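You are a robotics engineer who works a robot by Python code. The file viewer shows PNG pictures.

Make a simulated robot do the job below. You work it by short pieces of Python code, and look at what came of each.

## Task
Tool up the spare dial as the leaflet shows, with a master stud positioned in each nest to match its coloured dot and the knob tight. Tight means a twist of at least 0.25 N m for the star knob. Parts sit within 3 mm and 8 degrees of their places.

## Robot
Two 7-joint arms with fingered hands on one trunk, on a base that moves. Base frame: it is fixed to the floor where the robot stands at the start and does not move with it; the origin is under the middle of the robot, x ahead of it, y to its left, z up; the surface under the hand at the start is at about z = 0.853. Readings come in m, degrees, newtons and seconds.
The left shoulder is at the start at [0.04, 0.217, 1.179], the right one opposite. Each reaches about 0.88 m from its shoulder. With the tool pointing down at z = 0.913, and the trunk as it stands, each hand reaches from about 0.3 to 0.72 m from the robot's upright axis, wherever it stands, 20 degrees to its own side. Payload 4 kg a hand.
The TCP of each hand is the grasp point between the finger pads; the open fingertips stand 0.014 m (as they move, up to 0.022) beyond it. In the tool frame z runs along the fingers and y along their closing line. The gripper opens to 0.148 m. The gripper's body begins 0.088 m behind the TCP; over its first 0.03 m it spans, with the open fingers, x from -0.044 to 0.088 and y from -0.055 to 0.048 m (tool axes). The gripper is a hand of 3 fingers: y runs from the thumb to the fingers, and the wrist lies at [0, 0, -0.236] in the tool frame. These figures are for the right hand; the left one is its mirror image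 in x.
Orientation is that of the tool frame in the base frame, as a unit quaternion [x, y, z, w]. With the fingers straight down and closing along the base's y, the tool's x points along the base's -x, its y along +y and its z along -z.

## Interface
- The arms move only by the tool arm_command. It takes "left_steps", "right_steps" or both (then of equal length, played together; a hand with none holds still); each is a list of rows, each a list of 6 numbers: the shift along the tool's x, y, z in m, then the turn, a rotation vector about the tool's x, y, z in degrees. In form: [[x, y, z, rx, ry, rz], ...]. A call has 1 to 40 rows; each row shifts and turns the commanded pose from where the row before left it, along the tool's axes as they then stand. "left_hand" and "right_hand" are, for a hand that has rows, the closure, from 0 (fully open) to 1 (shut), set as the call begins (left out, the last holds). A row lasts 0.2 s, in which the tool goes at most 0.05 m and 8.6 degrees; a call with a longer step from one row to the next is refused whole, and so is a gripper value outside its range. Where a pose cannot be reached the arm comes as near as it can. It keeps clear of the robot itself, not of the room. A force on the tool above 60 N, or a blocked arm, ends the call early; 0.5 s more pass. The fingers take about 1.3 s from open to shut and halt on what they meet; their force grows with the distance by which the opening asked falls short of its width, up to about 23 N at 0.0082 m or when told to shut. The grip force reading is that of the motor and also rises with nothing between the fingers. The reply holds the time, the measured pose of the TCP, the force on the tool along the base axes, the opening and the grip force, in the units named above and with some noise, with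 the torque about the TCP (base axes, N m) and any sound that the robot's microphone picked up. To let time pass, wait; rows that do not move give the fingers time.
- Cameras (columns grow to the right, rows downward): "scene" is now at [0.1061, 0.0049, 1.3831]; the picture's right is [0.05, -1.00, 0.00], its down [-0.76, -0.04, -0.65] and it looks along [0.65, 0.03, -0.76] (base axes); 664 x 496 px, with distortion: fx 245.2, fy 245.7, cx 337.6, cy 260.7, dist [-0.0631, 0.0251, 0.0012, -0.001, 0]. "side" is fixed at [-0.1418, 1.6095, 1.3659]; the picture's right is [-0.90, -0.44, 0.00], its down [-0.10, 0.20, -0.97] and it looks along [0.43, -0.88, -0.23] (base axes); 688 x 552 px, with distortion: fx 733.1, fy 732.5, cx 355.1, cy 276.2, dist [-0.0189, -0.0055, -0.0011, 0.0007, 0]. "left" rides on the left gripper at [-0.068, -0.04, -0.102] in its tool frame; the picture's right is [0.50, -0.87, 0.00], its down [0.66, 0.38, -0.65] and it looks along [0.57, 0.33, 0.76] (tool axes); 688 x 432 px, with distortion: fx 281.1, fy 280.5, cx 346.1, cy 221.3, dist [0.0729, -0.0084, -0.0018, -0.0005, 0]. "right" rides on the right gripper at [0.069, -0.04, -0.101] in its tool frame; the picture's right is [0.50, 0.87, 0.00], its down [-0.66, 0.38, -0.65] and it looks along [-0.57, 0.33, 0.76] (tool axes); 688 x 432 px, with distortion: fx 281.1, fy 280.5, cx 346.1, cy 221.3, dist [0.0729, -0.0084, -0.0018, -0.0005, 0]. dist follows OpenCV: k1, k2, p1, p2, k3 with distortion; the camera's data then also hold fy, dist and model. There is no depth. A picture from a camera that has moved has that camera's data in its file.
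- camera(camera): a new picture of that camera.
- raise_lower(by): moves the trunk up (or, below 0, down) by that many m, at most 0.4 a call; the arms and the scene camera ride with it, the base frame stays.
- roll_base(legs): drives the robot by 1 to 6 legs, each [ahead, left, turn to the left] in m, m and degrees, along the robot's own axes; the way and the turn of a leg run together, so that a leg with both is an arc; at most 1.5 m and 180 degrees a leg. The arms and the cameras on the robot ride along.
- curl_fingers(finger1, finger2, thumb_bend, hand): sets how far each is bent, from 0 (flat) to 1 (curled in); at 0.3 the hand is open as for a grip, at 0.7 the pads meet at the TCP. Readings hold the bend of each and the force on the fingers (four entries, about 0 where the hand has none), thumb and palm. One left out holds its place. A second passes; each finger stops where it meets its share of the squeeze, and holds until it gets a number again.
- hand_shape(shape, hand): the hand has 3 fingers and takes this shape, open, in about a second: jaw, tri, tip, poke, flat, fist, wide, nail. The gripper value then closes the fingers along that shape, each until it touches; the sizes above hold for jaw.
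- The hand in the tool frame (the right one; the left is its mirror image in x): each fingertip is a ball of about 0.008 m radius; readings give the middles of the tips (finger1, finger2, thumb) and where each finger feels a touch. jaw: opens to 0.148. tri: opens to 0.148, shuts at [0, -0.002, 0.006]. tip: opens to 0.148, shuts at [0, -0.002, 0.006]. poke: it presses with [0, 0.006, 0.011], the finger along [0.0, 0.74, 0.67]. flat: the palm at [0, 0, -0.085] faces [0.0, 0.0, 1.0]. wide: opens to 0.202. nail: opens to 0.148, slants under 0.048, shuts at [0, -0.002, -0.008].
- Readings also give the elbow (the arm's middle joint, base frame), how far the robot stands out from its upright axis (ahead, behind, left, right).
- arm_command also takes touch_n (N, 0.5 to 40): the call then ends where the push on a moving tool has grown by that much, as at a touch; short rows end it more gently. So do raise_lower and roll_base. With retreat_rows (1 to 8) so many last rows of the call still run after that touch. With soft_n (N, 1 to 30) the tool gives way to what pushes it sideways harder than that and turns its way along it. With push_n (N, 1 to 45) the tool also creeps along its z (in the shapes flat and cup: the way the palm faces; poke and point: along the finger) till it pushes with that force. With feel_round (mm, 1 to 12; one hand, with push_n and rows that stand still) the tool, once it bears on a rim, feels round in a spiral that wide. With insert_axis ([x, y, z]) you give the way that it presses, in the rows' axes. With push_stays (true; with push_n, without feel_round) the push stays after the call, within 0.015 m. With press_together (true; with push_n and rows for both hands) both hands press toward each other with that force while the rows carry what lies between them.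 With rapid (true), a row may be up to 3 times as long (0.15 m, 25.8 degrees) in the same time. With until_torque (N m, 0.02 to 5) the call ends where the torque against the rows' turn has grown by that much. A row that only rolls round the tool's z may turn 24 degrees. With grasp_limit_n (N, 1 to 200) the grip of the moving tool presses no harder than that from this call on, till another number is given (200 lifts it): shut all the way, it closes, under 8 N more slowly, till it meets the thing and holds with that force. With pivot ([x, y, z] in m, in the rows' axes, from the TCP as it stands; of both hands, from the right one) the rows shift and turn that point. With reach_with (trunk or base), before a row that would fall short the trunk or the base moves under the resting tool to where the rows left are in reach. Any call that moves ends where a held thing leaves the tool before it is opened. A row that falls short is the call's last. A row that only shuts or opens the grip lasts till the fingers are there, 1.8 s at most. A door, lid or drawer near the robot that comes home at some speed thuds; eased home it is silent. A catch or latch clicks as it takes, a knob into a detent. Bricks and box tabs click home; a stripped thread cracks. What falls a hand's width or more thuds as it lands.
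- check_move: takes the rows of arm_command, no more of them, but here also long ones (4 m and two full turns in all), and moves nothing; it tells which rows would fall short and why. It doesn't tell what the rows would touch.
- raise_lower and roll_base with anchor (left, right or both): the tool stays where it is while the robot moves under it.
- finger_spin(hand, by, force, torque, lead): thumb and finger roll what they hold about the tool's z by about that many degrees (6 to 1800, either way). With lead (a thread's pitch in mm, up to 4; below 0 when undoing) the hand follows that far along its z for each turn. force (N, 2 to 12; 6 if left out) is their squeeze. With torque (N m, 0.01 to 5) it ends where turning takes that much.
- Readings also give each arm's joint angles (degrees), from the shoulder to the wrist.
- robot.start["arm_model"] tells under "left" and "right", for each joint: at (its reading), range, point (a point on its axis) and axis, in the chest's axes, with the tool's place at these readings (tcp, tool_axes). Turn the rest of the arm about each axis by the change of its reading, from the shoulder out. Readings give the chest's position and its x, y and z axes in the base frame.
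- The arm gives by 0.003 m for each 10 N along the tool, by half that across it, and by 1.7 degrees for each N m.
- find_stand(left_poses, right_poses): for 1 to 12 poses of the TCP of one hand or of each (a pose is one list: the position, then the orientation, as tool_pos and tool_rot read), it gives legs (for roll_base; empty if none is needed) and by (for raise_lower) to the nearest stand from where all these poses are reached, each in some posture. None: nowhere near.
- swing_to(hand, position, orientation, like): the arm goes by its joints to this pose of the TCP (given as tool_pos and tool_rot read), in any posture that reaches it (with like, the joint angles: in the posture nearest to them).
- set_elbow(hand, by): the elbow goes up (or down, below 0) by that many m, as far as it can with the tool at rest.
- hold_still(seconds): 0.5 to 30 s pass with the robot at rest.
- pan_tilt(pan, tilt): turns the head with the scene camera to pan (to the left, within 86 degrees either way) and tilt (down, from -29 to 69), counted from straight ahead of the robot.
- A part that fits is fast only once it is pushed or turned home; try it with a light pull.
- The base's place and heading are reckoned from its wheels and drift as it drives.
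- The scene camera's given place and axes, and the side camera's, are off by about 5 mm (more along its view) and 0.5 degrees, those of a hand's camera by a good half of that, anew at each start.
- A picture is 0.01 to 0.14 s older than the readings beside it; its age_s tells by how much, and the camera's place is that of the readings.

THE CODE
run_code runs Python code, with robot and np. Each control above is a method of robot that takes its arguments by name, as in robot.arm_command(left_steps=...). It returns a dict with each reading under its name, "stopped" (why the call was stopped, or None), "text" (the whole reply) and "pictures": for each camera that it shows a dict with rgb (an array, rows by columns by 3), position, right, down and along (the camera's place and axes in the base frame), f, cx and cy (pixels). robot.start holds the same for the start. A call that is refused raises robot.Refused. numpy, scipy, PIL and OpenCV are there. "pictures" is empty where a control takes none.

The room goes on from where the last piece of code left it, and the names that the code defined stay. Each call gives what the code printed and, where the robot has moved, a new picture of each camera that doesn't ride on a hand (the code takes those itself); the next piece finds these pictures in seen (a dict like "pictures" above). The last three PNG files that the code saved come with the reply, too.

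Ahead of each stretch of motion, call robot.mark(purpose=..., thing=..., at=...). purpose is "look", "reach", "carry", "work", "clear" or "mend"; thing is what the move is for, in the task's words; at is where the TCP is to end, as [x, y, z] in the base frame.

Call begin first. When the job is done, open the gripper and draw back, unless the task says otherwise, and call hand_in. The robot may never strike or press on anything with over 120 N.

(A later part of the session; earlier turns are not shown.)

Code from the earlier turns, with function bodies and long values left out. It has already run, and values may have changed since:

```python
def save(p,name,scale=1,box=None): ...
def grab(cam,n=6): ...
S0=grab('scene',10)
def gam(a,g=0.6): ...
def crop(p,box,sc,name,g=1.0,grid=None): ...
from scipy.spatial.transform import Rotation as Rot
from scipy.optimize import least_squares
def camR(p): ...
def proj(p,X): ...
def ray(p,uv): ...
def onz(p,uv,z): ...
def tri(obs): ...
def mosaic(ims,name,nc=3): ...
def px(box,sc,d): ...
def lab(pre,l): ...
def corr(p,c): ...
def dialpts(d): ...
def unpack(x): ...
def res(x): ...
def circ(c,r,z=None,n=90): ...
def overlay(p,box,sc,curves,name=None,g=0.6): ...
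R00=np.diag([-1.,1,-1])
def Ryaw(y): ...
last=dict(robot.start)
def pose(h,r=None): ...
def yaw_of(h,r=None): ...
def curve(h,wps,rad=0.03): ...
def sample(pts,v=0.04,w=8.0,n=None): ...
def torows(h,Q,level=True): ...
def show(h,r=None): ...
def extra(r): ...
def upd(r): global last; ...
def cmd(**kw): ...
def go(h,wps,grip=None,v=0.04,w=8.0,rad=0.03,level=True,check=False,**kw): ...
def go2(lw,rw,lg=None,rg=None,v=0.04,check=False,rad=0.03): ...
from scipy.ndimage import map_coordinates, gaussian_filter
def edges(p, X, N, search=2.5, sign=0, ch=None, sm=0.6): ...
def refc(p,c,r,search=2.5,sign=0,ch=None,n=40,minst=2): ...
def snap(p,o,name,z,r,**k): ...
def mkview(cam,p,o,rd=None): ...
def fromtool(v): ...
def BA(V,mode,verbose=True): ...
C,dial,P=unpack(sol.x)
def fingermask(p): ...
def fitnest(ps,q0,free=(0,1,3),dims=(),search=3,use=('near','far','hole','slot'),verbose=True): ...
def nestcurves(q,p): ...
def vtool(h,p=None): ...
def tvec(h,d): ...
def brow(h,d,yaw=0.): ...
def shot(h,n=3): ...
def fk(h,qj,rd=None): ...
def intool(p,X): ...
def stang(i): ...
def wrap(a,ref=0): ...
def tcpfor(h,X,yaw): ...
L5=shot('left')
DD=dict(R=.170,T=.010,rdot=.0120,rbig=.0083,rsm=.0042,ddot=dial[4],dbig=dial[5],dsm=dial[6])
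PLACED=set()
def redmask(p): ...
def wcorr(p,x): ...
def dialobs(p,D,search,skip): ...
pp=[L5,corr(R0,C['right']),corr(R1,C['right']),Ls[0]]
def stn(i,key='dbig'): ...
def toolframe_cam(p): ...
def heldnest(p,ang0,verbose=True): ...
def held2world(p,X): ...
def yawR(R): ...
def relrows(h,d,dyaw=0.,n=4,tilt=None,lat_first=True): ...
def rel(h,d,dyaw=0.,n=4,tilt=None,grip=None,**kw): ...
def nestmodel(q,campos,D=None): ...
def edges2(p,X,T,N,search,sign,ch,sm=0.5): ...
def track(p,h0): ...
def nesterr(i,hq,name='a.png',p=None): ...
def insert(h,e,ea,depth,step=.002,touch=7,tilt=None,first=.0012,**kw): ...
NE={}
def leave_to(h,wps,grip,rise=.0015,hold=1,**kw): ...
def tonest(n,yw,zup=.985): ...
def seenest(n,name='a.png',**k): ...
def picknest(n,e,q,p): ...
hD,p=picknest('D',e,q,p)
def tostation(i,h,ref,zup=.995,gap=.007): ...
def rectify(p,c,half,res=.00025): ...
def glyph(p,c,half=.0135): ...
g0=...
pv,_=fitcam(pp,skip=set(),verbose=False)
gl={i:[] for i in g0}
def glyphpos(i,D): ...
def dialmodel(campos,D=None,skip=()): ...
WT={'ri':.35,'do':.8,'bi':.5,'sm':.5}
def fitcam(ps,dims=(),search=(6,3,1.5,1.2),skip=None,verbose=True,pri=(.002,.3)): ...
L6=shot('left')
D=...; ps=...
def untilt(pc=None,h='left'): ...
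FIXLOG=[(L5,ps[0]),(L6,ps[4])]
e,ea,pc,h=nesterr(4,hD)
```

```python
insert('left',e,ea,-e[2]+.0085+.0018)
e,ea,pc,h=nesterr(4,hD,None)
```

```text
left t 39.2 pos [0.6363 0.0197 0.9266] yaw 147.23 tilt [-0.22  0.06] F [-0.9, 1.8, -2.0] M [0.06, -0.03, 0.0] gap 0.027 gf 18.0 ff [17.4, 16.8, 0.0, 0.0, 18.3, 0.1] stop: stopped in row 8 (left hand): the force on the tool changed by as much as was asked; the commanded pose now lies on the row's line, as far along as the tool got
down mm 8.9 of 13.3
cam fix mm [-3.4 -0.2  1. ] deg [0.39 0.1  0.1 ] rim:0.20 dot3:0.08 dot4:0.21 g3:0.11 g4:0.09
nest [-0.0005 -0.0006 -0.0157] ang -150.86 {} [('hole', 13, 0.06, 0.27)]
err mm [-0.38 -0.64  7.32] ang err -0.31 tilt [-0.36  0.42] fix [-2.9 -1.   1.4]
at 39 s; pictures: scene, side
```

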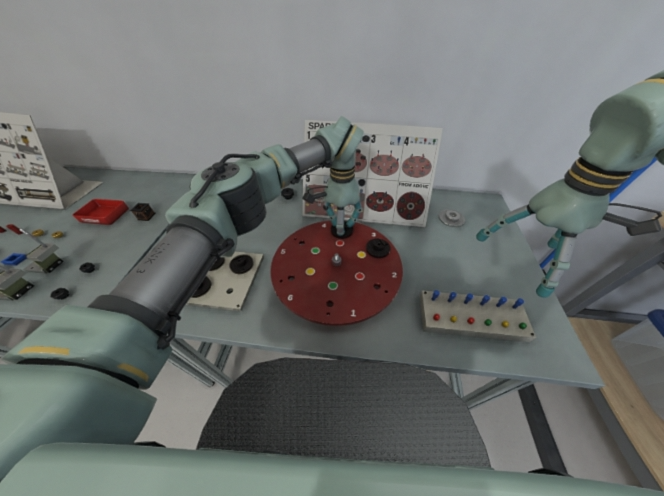

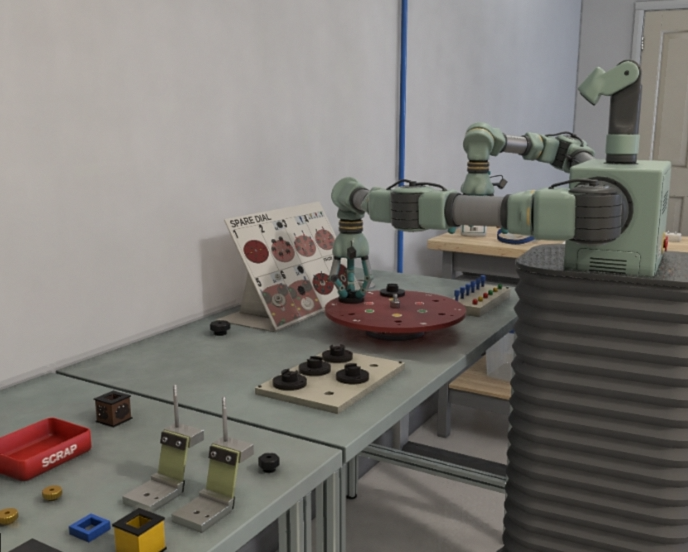

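```python
PLACED.add(4); FIXLOG.append((None,pc))
tonest('B',147.,zup=.975)
e,q,p=seenest('B',None)
hB,p=picknest('B',e,q,p)
overlay(toolframe_cam(p),(270,100,420,255),3,nestcurves(hB,toolframe_cam(p)),'a.png',0.5)
```

```text
15 every row is in reach
left t 44.4 pos [0.532  0.384  0.9241] yaw 147.23 tilt [-0.17 -0.19] F [0.3, -0.3, 0.4] M [-0.02, 0.01, -0.02] gap 0.0451 gf 0.1 ff [0.0, 0.1, 0.1, 0.1, 0.0, 0.1] stop: None
nest [0.539  0.3857 0.8643] ang 95.90 {} [('near', 39, -0.05, 0.07), ('far', 43, 0.07, 0.07), ('hole', 24, -0.05, 0.18), ('slot', 20, -0.18, 0.18)]
err mm [  4.75   2.4  -44.71] tilt [-0.21  0.01]
left t 45.5 pos [0.5367 0.3854 0.8794] yaw 147.23 tilt [-0.06 -0.22] F [0.0, -0.6, 1.1] M [0.0, -0.02, -0.01] gap 0.0453 gf 0.0 ff [0.0, 1.4, 0.0, 0.1, 0.0, 0.0] stop: None
nest [0.5384 0.3868 0.8633] ang 95.94 {} [('near', 39, -0.04, 0.09), ('far', 39, 0.08, 0.08), ('hole', 23, 0.07, 0.08), ('slot', 20, -0.05, 0.08)]
err mm [-0.76  1.04 -1.05] tilt [-0.26 -0.01]
left t 47.2 pos [0.5373 0.3868 0.8782] yaw 147.23 tilt [-0.17 -0.19] F [0.6, -1.1, -0.4] M [-0.02, 0.0, 0.02] gap 0.0302 gf 18.0 ff [14.2, 14.5, 0.0, 0.0, 13.5, 0.0] stop: None
left t 48.3 pos [0.5383 0.3855 0.899 ] yaw 147.23 tilt [-0.17 -0.19] F [0.4, -0.4, -3.5] M [0.0, 0.01, -0.01] gap 0.0302 gf 18.2 ff [14.5, 14.5, 0.0, 0.0, 13.9, 0.0] stop: None
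nest [ 0.0002 -0.0015 -0.0154] ang -51.86 {} [('near', 40, 0.07, 0.07), ('far', 16, 0.01, 0.06), ('hole', 21, -0.03, 0.18), ('slot', 20, -0.05, 0.07)]
angle before grip -51.25
at 48 s; pictures: scene, side, a.png
```

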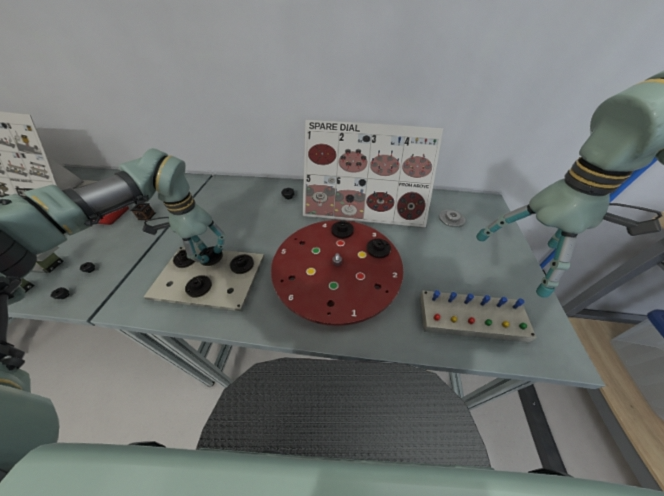

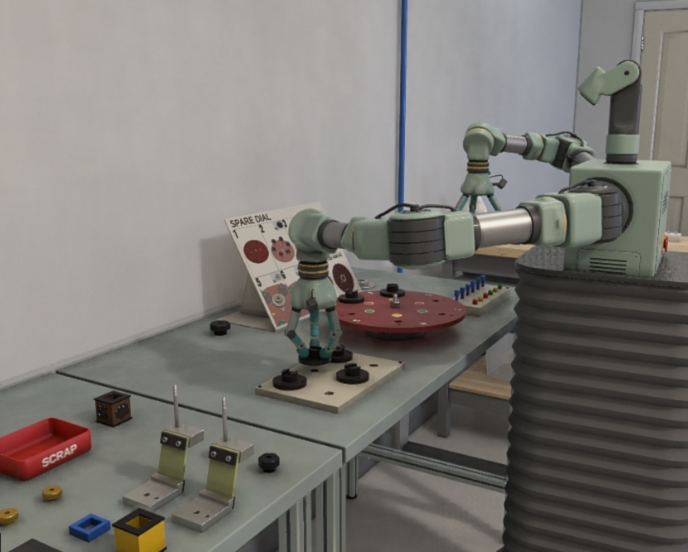

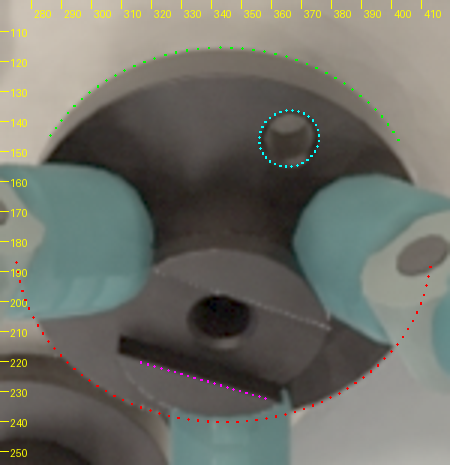

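```python
def fixat(yw): return np.r_[np.array([-.0011,.0002])+Rot.from_euler('z',yw,degrees=True).as_matrix()[:2,:2]@[.0005,.0015],.0015]
def tostation(i,h,ref,zup=.995,gap=.008):
    yw=wrap(stang(i)-np.degrees(h[3]),ref); Rz=Ryaw(yw)@R00; t=stn(i)-Rz@(h[:3]-[0,0,.0185])+[0,0,gap]-fixat(yw)
    p=pose('left')[0]; y0=yaw_of('left'); wps=[[p[0],p[1],zup,y0+(yw-y0)*.08],[t[0],t[1],zup,yw-(yw-y0)*.04],[*t,yw]]
    rows=torows('left',sample(curve('left',wps,.045))); txt=robot.check_move(left_steps=rows)['text'].split('\n')[0]; print(len(rows),txt,yw)
    if 'every row' not in txt: raise Exception(txt)
    robot.mark(purpose='carry',thing='nest to station %d'%i,at=[float(t[0]),float(t[1]),.926])
    go('left',wps,rad=.045)
def tonest(n,yw,zup=.985):
    p=pose('left')[0]; y0=yaw_of('left'); t=NE[n][:2]+[.002,.0006]
    robot.mark(purpose='reach',thing='next nest',at=[float(t[0]),float(t[1]),.879])
    leave_to('left',[[p[0],p[1],zup,y0],[t[0],t[1],zup,yw],[t[0],t[1],.922,yw]],.715,hold=2)
tostation(5,hB,110,zup=.98)
e,ea,pc,h=nesterr(5,hB)
```

```text
11 every row is in reach 108.02343221711817
left t 51.8 pos [0.5771 0.1289 0.9409] yaw 107.66 tilt [ 0.25 -0.04] F [0.5, 0.3, -3.3] M [-0.02, -0.03, -0.02] gap 0.0303 gf 17.6 ff [14.6, 15.1, 0.0, 0.1, 13.9, 0.1] stop: None
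cam fix mm [-2.7 -0.3  1.4] deg [ 0.21 -0.2   0.01] rim:0.24 dot2:0.10 big2:0.19 sm2:0.19 dot4:0.24 big6:0.55 sm6:0.50 g2:0.35 g3:0.13 g5:0.42 g6:0.79
nest [ 0.0001 -0.0014 -0.0154] ang -51.86 {} [('hole', 19, -0.03, 0.06)]
err mm [ 2.86 -1.68 -7.1 ] ang err 0.35 tilt [0.18 0.32] fix [-1.5 -0.   1.2]
at 52 s; pictures: scene, side, a.png
```

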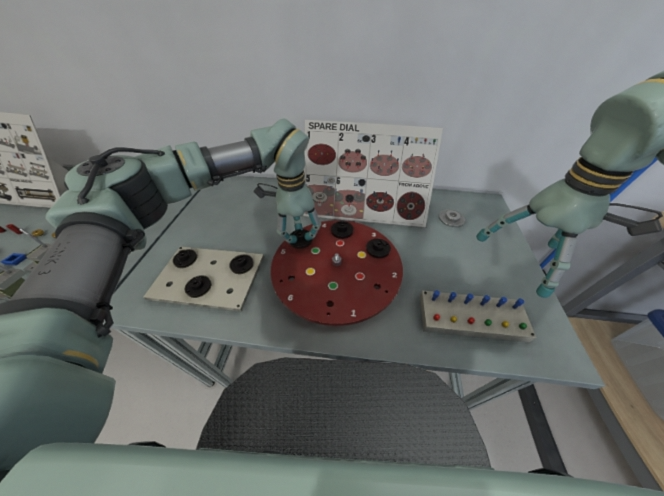

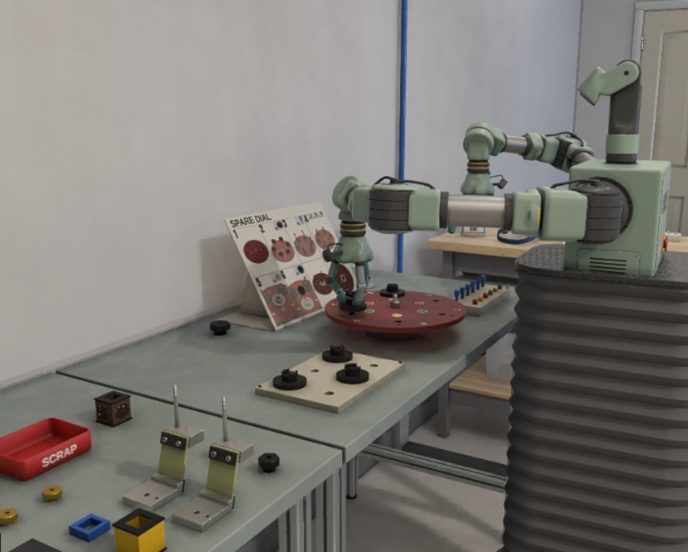

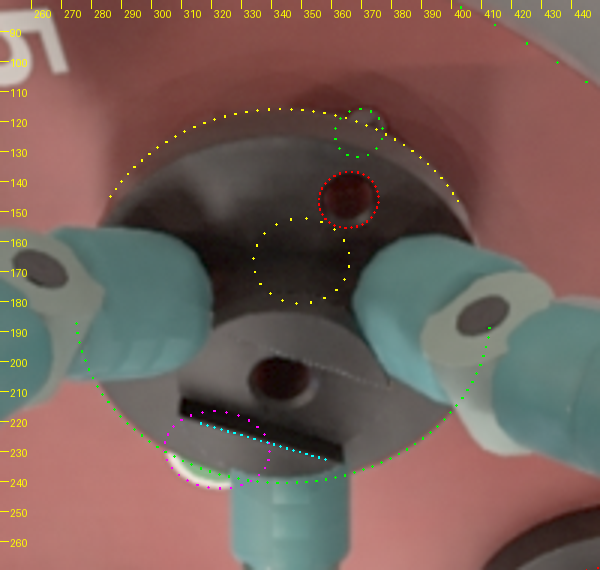

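```python
def seatnest(i,hq,e,ea):
    insert('left',e,ea,-e[2]+.0085+.0016,first=max(.0008,(-e[2]-.003)/2),tilt=untilt()*.5)
    e,ea,pc,h=nesterr(i,hq,None); t=np.radians(stang(i)); print('pin hole off by mm: tang %.2f rad %.2f'%((e[:2]@[-np.sin(t),np.cos(t)]+np.radians(ea)*.0253)*1000,e[:2]@[np.cos(t),np.sin(t)]*1000))
    return e,ea,pc,h
e,ea,pc,h=seatnest(5,hB,e,ea)
```

```text
left t 53.8 pos [0.5833 0.1281 0.9255] yaw 108.39 tilt [-0.09  0.07] F [-1.8, 2.0, -0.3] M [0.03, 0.05, 0.05] gap 0.0305 gf 18.5 ff [17.5, 15.6, 0.0, 0.0, 13.8, 0.1] stop: None
down mm 15.4 of 17.2
cam fix mm [-3.3  0.3  1. ] deg [ 0.23 -0.15  0.02] rim:0.23 sm1:0.40 dot2:0.24 big2:0.16 sm2:0.22 dot4:0.09 dot5:0.36 big6:0.45 sm6:0.51 g2:0.36 g3:0.13 g5:0.98
nest [ 0.0003 -0.0013 -0.0154] ang -51.86 {} [('hole', 19, -0.04, 0.07)]
err mm [-1.02 -0.37  7.25] ang err -0.28 tilt [0.03 0.48] fix [-3.5 -0.8  2.2]
pin hole off by mm: tang 0.51 rad -0.87
at 54 s; pictures: scene, side
```

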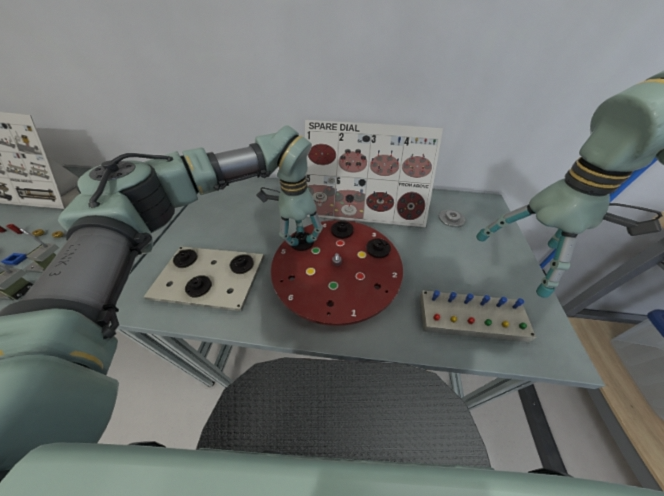

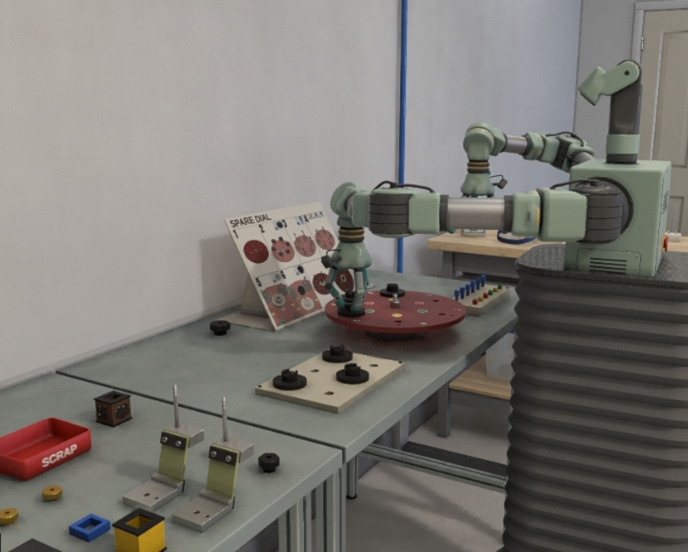

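```python
PLACED.add(5)
def picknest(n,e,q,p):
    NE[n]=q
    rel('left',e+[0,0,.0006],n=4,tilt=untilt(p)*.5)
    e,q2,p=seenest(n,None)
    if np.linalg.norm(e[:2])>.002 or e[2]<-.0016:
        rel('left',e*[.8,.8,.7],n=2); e,q2,p=seenest(n,None)
    a0=np.degrees(q2[3])-yawR(p['vt'][1])
    cmd(left_steps=[[0]*6],left_hand=0.87,grasp_limit_n=18); show('left')
    if not .026<last['left_finger_gap']<.033: raise Exception('grip')
    robot.mark(purpose='carry',thing='nest to the dial',at=[float(x) for x in dial[:3]+[0,0,.03]])
    rel('left',[0,0,.02],n=3)
    p=shot('left'); h=heldnest(p,a0); print('angle before grip %.2f'%a0)
    overlay(toolframe_cam(p),(270,100,420,255),3,nestcurves(h,toolframe_cam(p)),'a.png',0.5)
    return h,p
tonest('E',150.,zup=.97)
e,q,p=seenest('E',None)
hE,p=picknest('E',e,q,p)
```

```text
13 every row is in reach
left t 58.9 pos [0.45   0.3916 0.9199] yaw 149.51 tilt [ 0.33 -0.09] F [-0.3, 0.7, -0.6] M [-0.03, -0.02, -0.06] gap 0.0433 gf 0.0 ff [0.0, 0.0, 0.0, 0.0, 0.0, 0.0] stop: None
nest [0.4512 0.3915 0.8623] ang 141.02 {} [('near', 38, -0.04, 0.07), ('far', 34, -0.05, 0.07), ('hole', 24, 0.08, 0.08), ('slot', 20, 0.01, 0.07)]
err mm [ -1.08   2.15 -40.79] tilt [ 0.21 -0.02]
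left t 60.1 pos [0.4501 0.3925 0.8799] yaw 149.51 tilt [ 0.19 -0.17] F [0.0, 0.4, -0.5] M [0.0, 0.01, 0.0] gap 0.0433 gf 0.0 ff [0.0, 0.0, 0.1, 0.0, 0.0, 0.1] stop: None
nest [0.451  0.392  0.8631] ang 141.02 {} [('near', 38, -0.05, 0.07), ('far', 38, -0.05, 0.07), ('hole', 24, 0.17, 0.17), ('slot', 20, 0.2, 0.2)]
err mm [-1.    0.32 -1.09] tilt [ 0.   -0.09]
left t 61.6 pos [0.45   0.3922 0.88  ] yaw 149.62 tilt [ 0.11 -0.03] F [-0.1, -0.9, -0.7] M [0.0, 0.02, 0.02] gap 0.0299 gf 18.0 ff [14.6, 14.0, 0.0, 0.1, 14.0, 0.0] stop: None
left t 63.1 pos [0.4491 0.3927 0.8994] yaw 149.62 tilt [ 0.08 -0.14] F [-0.8, -0.2, -3.3] M [0.03, -0.03, -0.01] gap 0.0299 gf 17.7 ff [14.7, 14.0, 0.0, 0.1, 14.1, 0.0] stop: None
nest [ 0.0002 -0.0009 -0.0157] ang -9.55 {} [('near', 36, 0.08, 0.18), ('far', 29, -0.18, 0.18), ('hole', 21, -0.17, 0.18), ('slot', 20, 0.18, 0.19)]
angle before grip -8.55
at 63 s; pictures: scene, side, a.png
```

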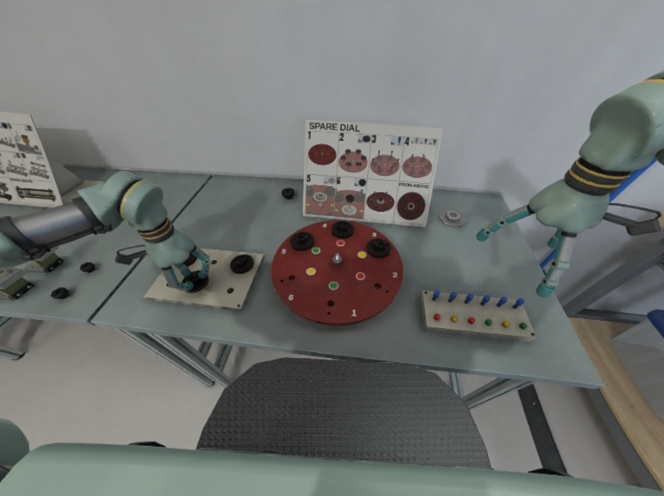

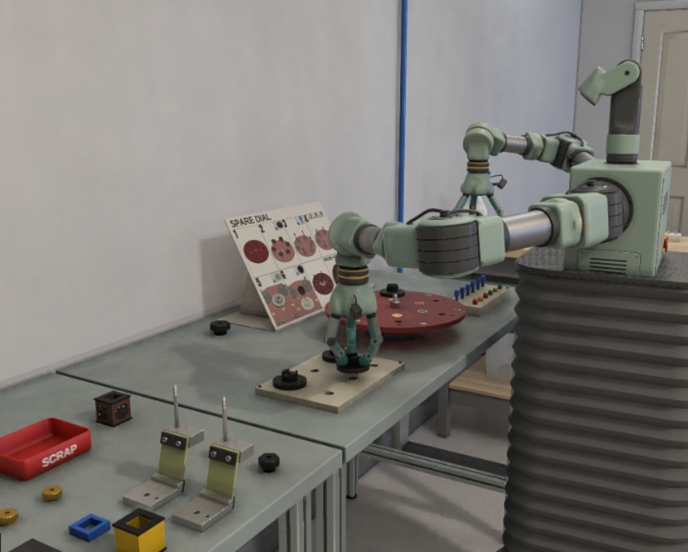

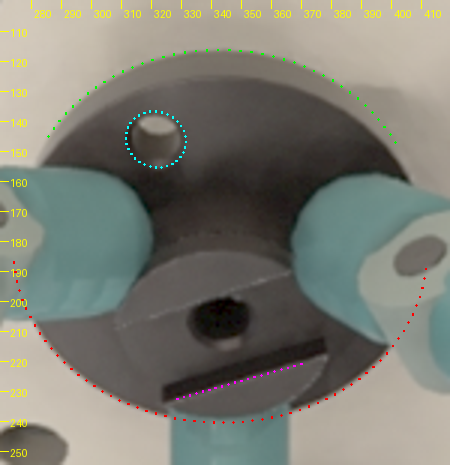

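```python
tostation(6,hE,125,zup=.975)
e,ea,pc,h=nesterr(6,hE)
if np.linalg.norm(e[:2])<.0045 and abs(ea)<2: e,ea,pc,h=seatnest(6,hE,e,ea)
```

```text
11 every row is in reach 125.71329332333426
left t 65.8 pos [0.4622 0.1324 0.9433] yaw 126.00 tilt [0.16 0.31] F [0.3, 0.3, -2.5] M [-0.01, -0.01, 0.0] gap 0.0299 gf 18.4 ff [14.7, 14.1, 0.0, 0.1, 14.0, 0.1] stop: None
cam fix mm [-5.  -1.   0.5] deg [ 0.28 -0.12  0.29] rim:0.43 dot1:0.09 big1:0.53 big2:0.24 sm2:0.19 dot3:0.08 g4:0.07 g5:0.23
nest [-0.0001 -0.0009 -0.0157] ang -9.55 {} [('hole', 22, 0.07, 0.08)]
err mm [-1.13  3.05 -8.03] ang err -0.44 tilt [0.24 0.6 ] fix [-3.6 -0.2 -0.1]
left t 67.8 pos [0.4605 0.136  0.9259] yaw 125.59 tilt [ 0.36 -0.06] F [2.0, -0.7, 2.8] M [0.06, -0.07, 0.01] gap 0.0298 gf 18.7 ff [16.1, 15.6, 0.1, 0.0, 17.5, 0.0] stop: None
down mm 17.4 of 18.1
cam fix mm [-3.4  0.7  0. ] deg [ 0.15 -0.17  0.22] rim:0.52 dot1:0.11 big1:0.42 big2:0.25 sm2:0.19 dot3:0.14 dot6:0.20 g4:0.18 g5:0.11
nest [-0.0003 -0.0011 -0.0157] ang -9.55 {} [('hole', 21, -0.02, 0.08)]
err mm [ 0.35 -0.43  8.09] ang err 0.11 tilt [0.35 0.26] fix [-3.8 -0.1  1.2]
pin hole off by mm: tang -0.07 rad -0.54
at 68 s; pictures: scene, side, a.png
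```

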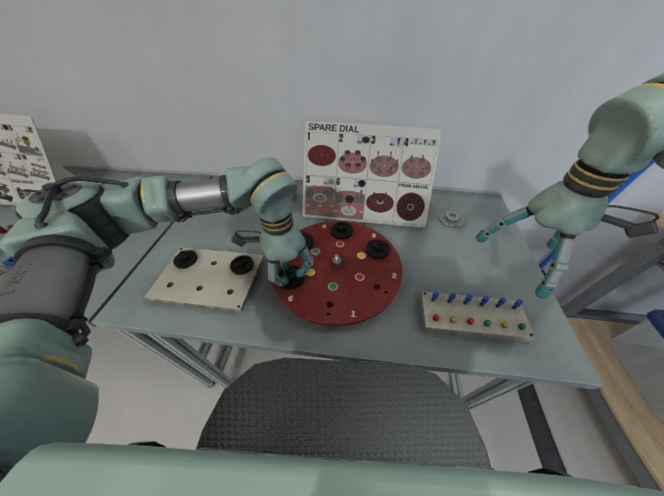

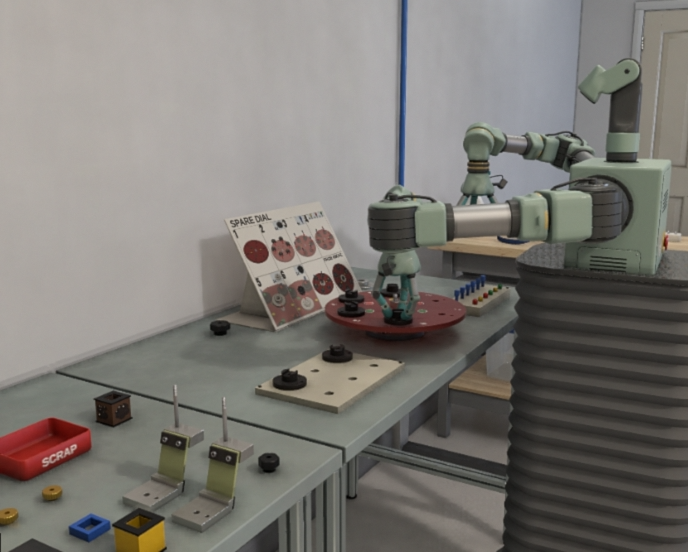

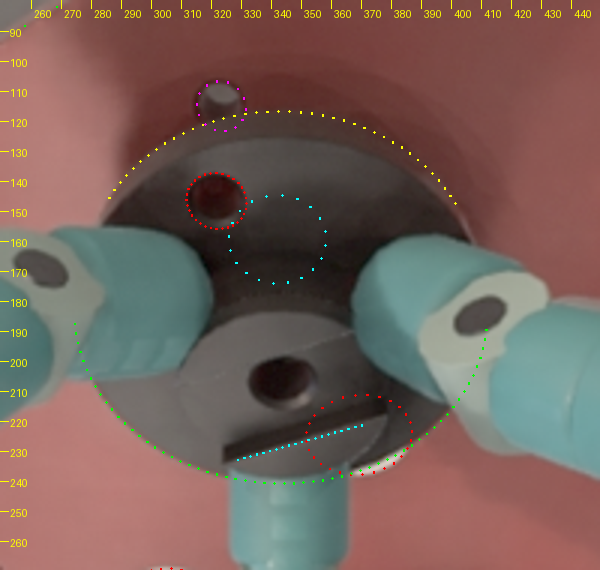

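```python
PLACED.add(6)
tonest('A',90.,zup=.97)
e,q,p=seenest('A','b.png')
hA,p=picknest('A',e,q,p)
```

```text
14 every row is in reach
left t 72.6 pos [0.5441 0.4755 0.9169] yaw 89.51 tilt [-0.32  0.  ] F [0.1, -0.3, -0.5] M [0.0, -0.03, 0.0] gap 0.043 gf 0.0 ff [0.0, 0.1, 0.0, 0.0, 0.1, 0.1] stop: None
nest [0.5443 0.4717 0.864 ] ang -178.85 {} [('near', 34, 0.06, 0.18), ('far', 33, 0.08, 0.08), ('hole', 21, 0.2, 0.2), ('slot', 20, -0.18, 0.18)]
err mm [ -1.23  -1.25 -38.63] tilt [-0.54  0.22]
left t 74.0 pos [0.5415 0.475  0.8798] yaw 89.68 tilt [-0.4   0.24] F [0.3, -0.3, 0.4] M [0.0, -0.05, -0.01] gap 0.043 gf 0.0 ff [0.0, 0.0, 0.0, 0.0, 0.0, 0.0] stop: None
nest [0.5453 0.4731 0.865 ] ang -178.63 {} [('near', 34, -0.04, 0.19), ('far', 37, 0.08, 0.08), ('hole', 23, 0.09, 0.09), ('slot', 20, -0.41, 0.41)]
err mm [ 1.42 -0.67 -1.44] tilt [-0.32  0.25]
left t 75.5 pos [0.5426 0.4769 0.8787] yaw 89.68 tilt [-0.49  0.16] F [-0.3, -0.7, 0.5] M [-0.03, 0.0, 0.0] gap 0.0292 gf 12.6 ff [10.4, 11.6, 0.0, 0.1, 11.0, 0.0] stop: None
left t 76.7 pos [0.5406 0.4744 0.9015] yaw 89.68 tilt [-0.4   0.24] F [-0.3, 0.8, -2.7] M [-0.03, -0.03, 0.03] gap 0.0287 gf 18.0 ff [14.9, 16.9, 0.0, 0.0, 15.9, 0.0] stop: None
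nest [-0.002  -0.0023 -0.0162] ang -268.55 {} [('near', 34, 0.07, 0.07), ('far', 29, 0.07, 0.07), ('hole', 14, -0.05, 0.07), ('slot', 17, -0.05, 0.05)]
angle before grip -268.35
at 77 s; pictures: scene, side, b.png, a.png
```

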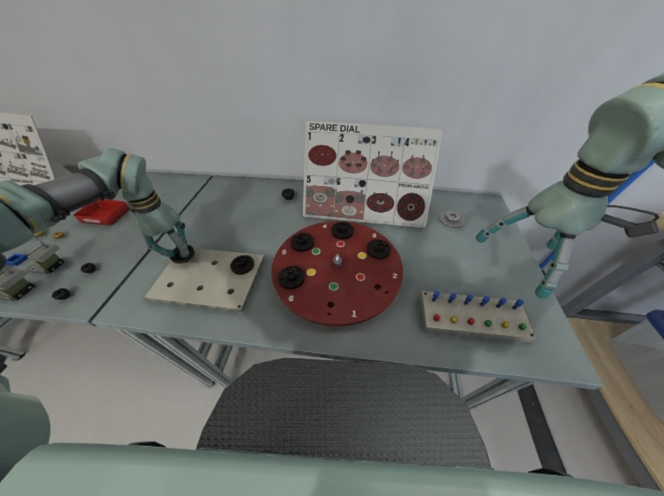

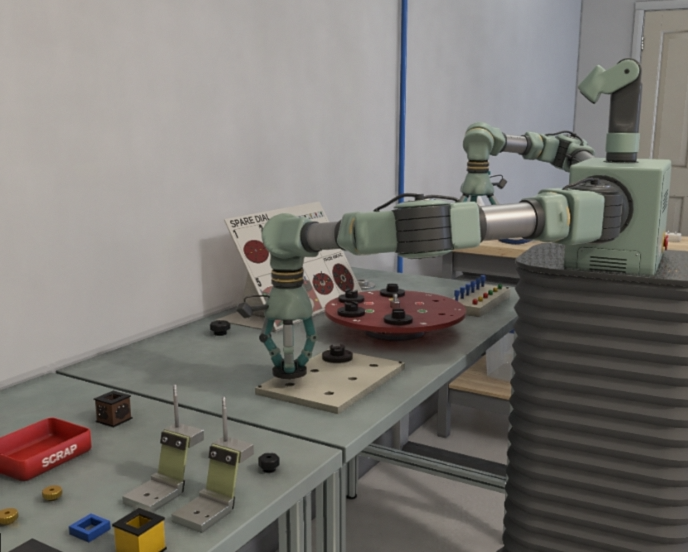

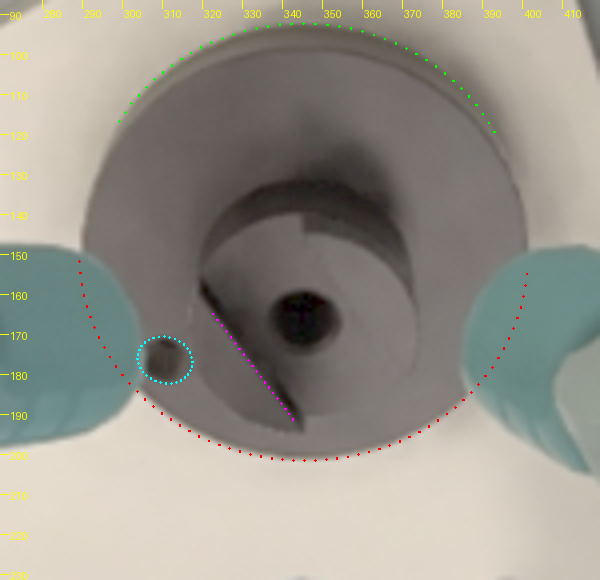

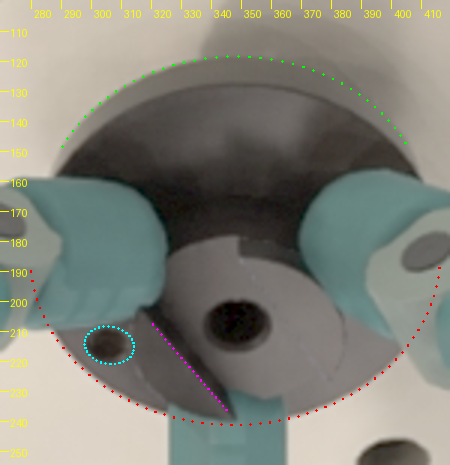

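```python
tostation(1,hA,85,zup=.988)
e,ea,pc,h=nesterr(1,hA)
save(pc,'b.png',1)
```

```text
16 every row is in reach 84.72107944508946
left t 80.6 pos [0.3939 0.0319 0.9435] yaw 84.89 tilt [ 0.16 -0.01] F [0.0, -0.5, -4.1] M [0.03, 0.01, 0.0] gap 0.0289 gf 18.2 ff [14.2, 17.2, 0.0, 0.0, 16.4, 0.0] stop: None
cam fix mm [-3.3  1.6  0.6] deg [ 0.1  -0.13  0.17] rim:0.16 dot1:0.22 dot2:0.16
nest [-0.0022 -0.0026 -0.0162] ang -268.55 {} [('hole', 13, -0.06, 0.07)]
err mm [-2.87  4.74 -9.86] ang err -0.31 tilt [0.28 0.23] fix [-3.   0.5  2.1]
at 81 s; pictures: scene, side, a.png, b.png
```

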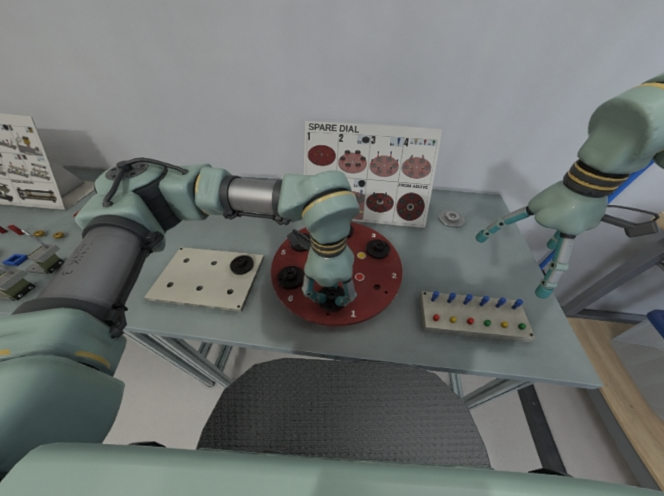

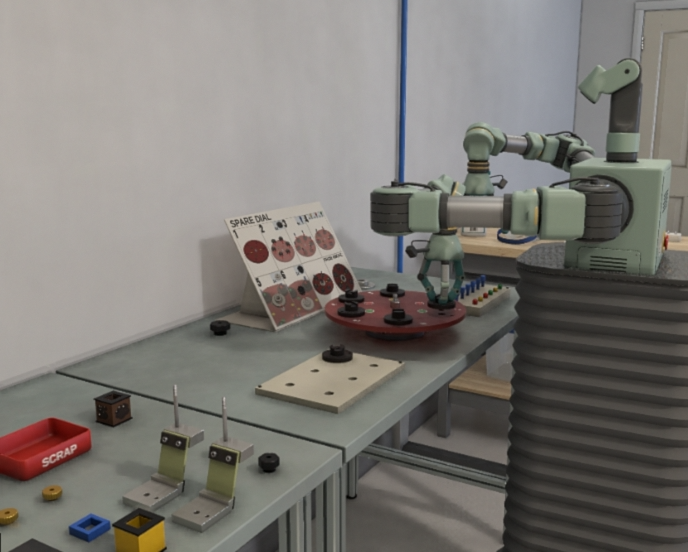

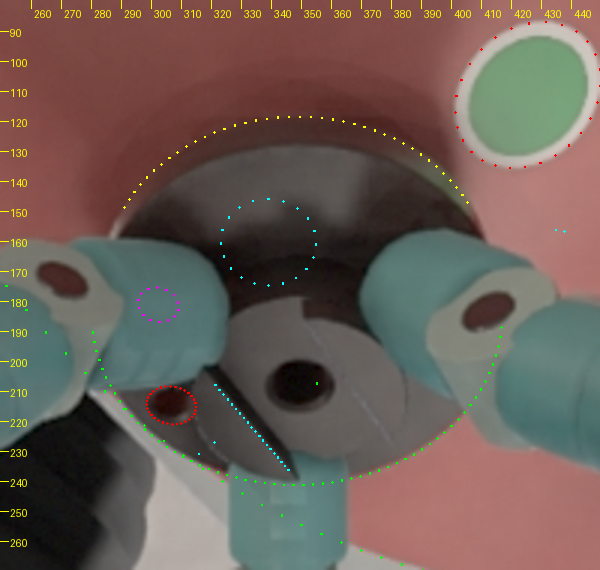

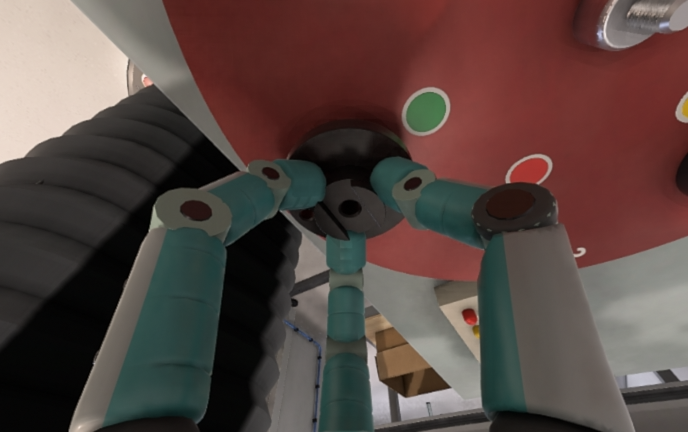

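```python
rel('left',[e[0],e[1],e[2]+.004],ea,n=3)
e,ea,pc,h=nesterr(1,hA,None)
if np.linalg.norm(e[:2])<.003: e,ea,pc,h=seatnest(1,hA,e,ea)
```

```text
left t 82.2 pos [0.39   0.0394 0.9361] yaw 84.73 tilt [ 0.16 -0.01] F [-0.5, -0.4, -3.1] M [-0.03, 0.01, 0.0] gap 0.0289 gf 18.5 ff [14.0, 17.7, 0.0, 0.0, 16.3, 0.0] stop: None
code21:17: RuntimeWarning: invalid value encountered in cast
  ok&=~p['mask'][np.clip(uv[:,1].round().astype(int),0,H-1),np.clip(uv[:,0].round().astype(int),0,W-1)]
code20:28: RuntimeWarning: invalid value encountered in cast
  e,n,st=edges2(p,X,T,N,search,sg,ch); t=(e+n*(-3 if nm=='rim' else 2.5)).round().astype(int)
code20:31: RuntimeWarning: invalid value encountered in cast
  t=(e+n*3).round().astype(int); ok&=~red[np.clip(t[:,1],0,H-1),np.clip(t[:,0],0,W-1)]
cam fix mm [-1.8  0.8  0.6] deg [ 0.11 -0.15  0.09] rim:0.18 dot1:0.20 dot2:0.08
nest [-0.0022 -0.0026 -0.0162] ang -268.55 {} [('hole', 11, -0.04, 0.08)]
err mm [ 0.71 -2.67 -1.82] ang err -0.05 tilt [0.22 0.26] fix [-2.6  0.4  1.5]
left t 84.2 pos [0.3902 0.0377 0.9261] yaw 84.73 tilt [ 0.08 -0.08] F [2.0, -0.3, 0.7] M [-0.12, 0.05, 0.01] gap 0.0292 gf 18.0 ff [14.1, 21.0, 0.1, 0.1, 18.9, 0.0] stop: None
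down mm 10.0 of 11.9
cam fix mm [-2.   1.1  1.3] deg [ 0.01 -0.14  0.08] rim:0.19 dot1:0.20 dot2:0.08
nest [-0.0021 -0.0026 -0.0162] ang -268.55 {} [('hole', 12, -0.01, 0.04)]
err mm [ 0.3  -0.96  7.69] ang err -0.06 tilt [0.22 0.12] fix [-2.5  0.4  2. ]
pin hole off by mm: tang 0.91 rad -0.37
at 84 s; pictures: scene, side
```

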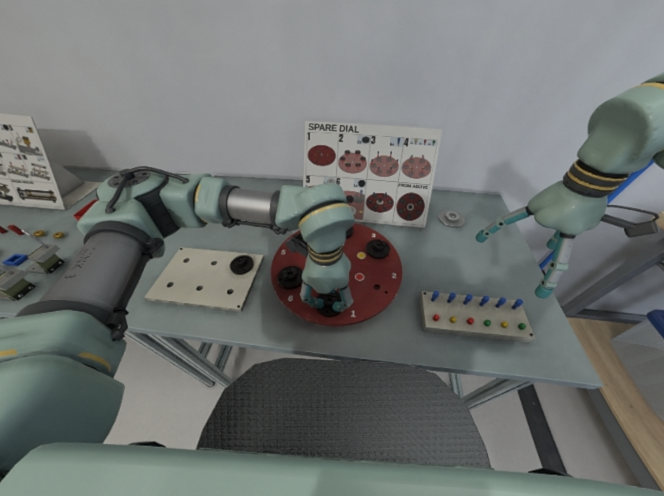

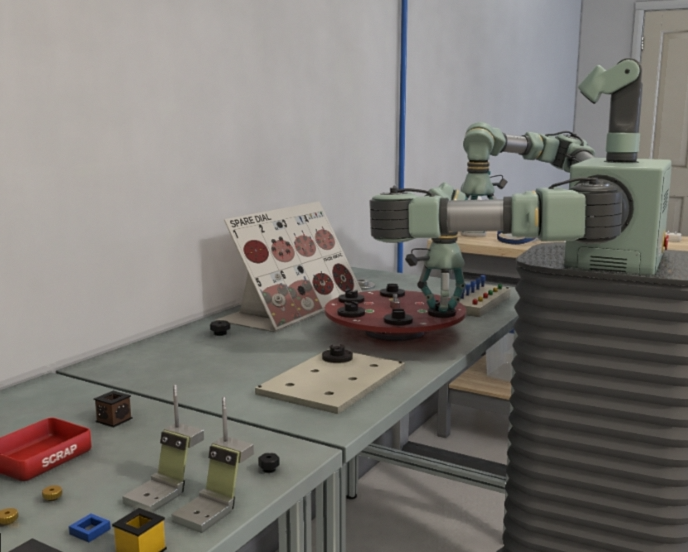

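```python
import warnings; warnings.filterwarnings('ignore')
PLACED.add(1)
def cmdpos(h):
    # commanded TCP from check_move's fingertip report, dithered to beat the 1 mm rounding (nothing moves)
    R=pose(h)[1]; out=[]
    for d in (0,.00025,.0005,.00075):
        r=robot.check_move(**{h+'_steps':[[float(x) for x in np.r_[R.T@np.full(3,d),0,0,0]]]}); out.append(np.array(r[h+' fingertips at the last pose, as now bent (base frame)']).mean(0)-d)
    return np.mean(out,0)-R@np.array(last[h+'_fingertips']).mean(0)
print(cmdpos('left'),pose('left')[0],cmdpos('right'),pose('right')[0])
def curve(h,wps,rad=0.03):
    p0=cmdpos(h); W=[np.r_[p0,yaw_of(h)]]+[np.array(w,float) for w in wps]
    if np.linalg.norm(W[1][:2]-p0[:2])<.005 and len(W)>2: W[1][:2]=p0[:2]
    pts=[W[0]]
    for i in range(1,len(W)-1):
        a,b,c=W[i-1],W[i],W[i+1]
        fa=min(.5 if i>1 else .6,rad/max(np.linalg.norm((b-a)[:3]),1e-6)); fc=min(.5 if i<len(W)-2 else .6,rad/max(np.linalg.norm((c-b)[:3]),1e-6))
        A=b+(a-b)*fa; Cc=b+(c-b)*fc
        for t in np.linspace(0,1,12): pts.append((1-t)**2*A+2*t*(1-t)*b+t*t*Cc)
    pts.append(W[-1]); return np.array(pts)
_show=show
def show(h,r=None):
    r=r or last; p,R=pose(h,r)
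    print(h,'t',r['t'],'pos',p,'rd-cmd',((p-cmdpos(h))*1000).round(1),'yaw %.2f'%yaw_of(h,r),'tilt',np.degrees(R[:2,2]).round(2),'F',r[h+'_force'],'M',r[h+'_moment'],'gap',r[h+'_finger_gap'],'ff',[r[h+'_finger forces'][k] for k in (0,1,4)],('stop: '+r['stopped'][:90]) if r['stopped'] else '')
tonest('C',124.,zup=.972)
e,q,p=seenest('C',None)
hC,p=picknest('C',e,q,p)
```

```text
[0.3902 0.0385 0.9246] [0.3902 0.0377 0.9261] [ 0.4285 -0.3409  1.0531] [ 0.429  -0.3424  1.0521]
13 every row is in reach
left t 89.7 pos [0.533  0.3014 0.9234] rd-cmd [0.5 3.9 1.3] yaw 123.54 tilt [ 0.05 -0.16] F [-0.2, -0.7, -0.9] M [0.0, 0.0, 0.03] gap 0.0412 ff [0.1, 0.0, 0.1] 
nest [0.5317 0.2971 0.8644] ang -143.83 {} [('near', 40, 0.02, 0.15), ('far', 32, 0.1, 0.1), ('hole', 16, 0.07, 0.07), ('slot', 20, -0.3, 0.3)]
err mm [ -2.88  -2.1  -44.65] tilt [-0.05 -0.  ]
left t 91.0 pos [0.5302 0.2957 0.8792] rd-cmd [0.7 0.1 1.1] yaw 123.54 tilt [ 0.05 -0.16] F [-1.6, -0.2, 3.0] M [-0.03, 0.04, -0.03] gap 0.0415 ff [1.0, 1.6, 0.1] 
nest [0.5328 0.2979 0.8633] ang -143.38 {} [('near', 36, -0.03, 0.12), ('far', 37, 0.06, 0.07), ('hole', 26, 0.07, 0.08), ('slot', 20, -0.44, 0.44)]
err mm [ 0.28  2.53 -0.81] tilt [-0.03 -0.06]
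left t 91.9 pos [0.5294 0.2992 0.879 ] rd-cmd [0.5 1.2 2. ] yaw 123.54 tilt [ 0.2  -0.11] F [-0.8, -0.5, 2.7] M [0.03, 0.09, 0.0] gap 0.0431 ff [3.4, 0.0, 0.0] 
nest [0.5332 0.2987 0.8631] ang -143.51 {} [('near', 36, 0.01, 0.18), ('far', 35, 0.07, 0.07), ('hole', 26, 0.08, 0.08), ('slot', 20, -0.42, 0.42)]
err mm [ 0.65  1.52 -0.25] tilt [ 0.01 -0.08]
left t 92.8 pos [0.5291 0.2977 0.8769] rd-cmd [-0.6 -0.2 -0.2] yaw 123.54 tilt [ 0.1  -0.05] F [0.4, 0.3, 1.2] M [0.08, -0.08, -0.04] gap 0.0322 ff [15.1, 13.7, 17.3] 
left t 94.0 pos [0.5292 0.2974 0.8964] rd-cmd [-0.5 -0.5 -1.1] yaw 123.54 tilt [ 0.15 -0.21] F [0.4, 0.8, -2.7] M [-0.02, 0.03, 0.04] gap 0.0321 ff [14.1, 14.1, 13.9] 
nest [-0.0002 -0.0024 -0.0149] ang -265.74 {} [('near', 23, -0.05, 0.18), ('far', 28, 0.08, 0.08), ('hole', 20, 0.01, 0.08), ('slot', 17, -0.03, 0.09)]
angle before grip -267.09
at 94 s; pictures: scene, side, a.png
```

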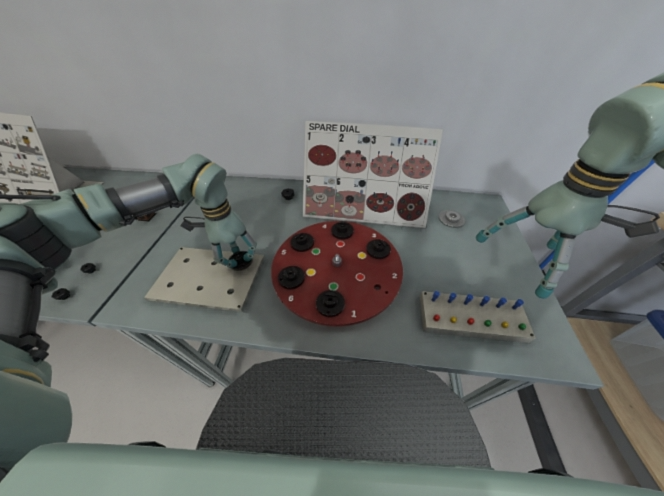

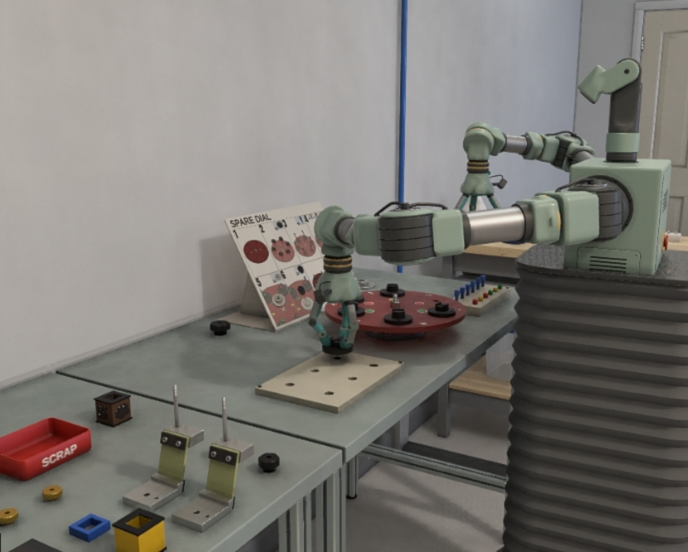

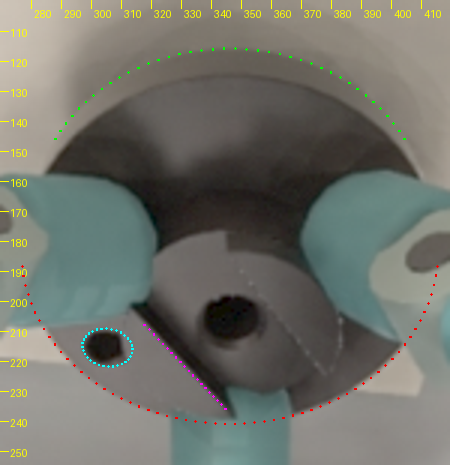

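```python
def fixat(yw): return np.r_[np.array([-.0015,.0001])+Rot.from_euler('z',yw,degrees=True).as_matrix()[:2,:2]@[.0005,.0012],.0015]
tostation(2,hC,140,zup=.992,gap=.008)
e,ea,pc,h=nesterr(2,hC)
save(pc,'b.png',1)
```

```text
15 every row is in reach 141.90549097556072
left t 98.3 pos [ 0.4463 -0.0774  0.9388] rd-cmd [-0.1 -0.8  0.3] yaw 142.08 tilt [0.   0.36] F [0.4, -0.2, -2.7] M [0.0, -0.02, 0.01] gap 0.0319 ff [14.9, 13.4, 15.7] 
cam fix mm [-2.6 -0.4  0.9] deg [0.34 0.14 0.11] rim:0.28 dot2:0.20 dot3:0.16
nest [ 0.0004 -0.0027 -0.0149] ang -265.74 {} [('hole', 18, 0.09, 0.1)]
err mm [-1.3   1.31 -6.29] ang err -0.31 tilt [-0.28  0.64] fix [-1.9 -1.1  1.9]
at 98 s; pictures: scene, side, a.png, b.png
```

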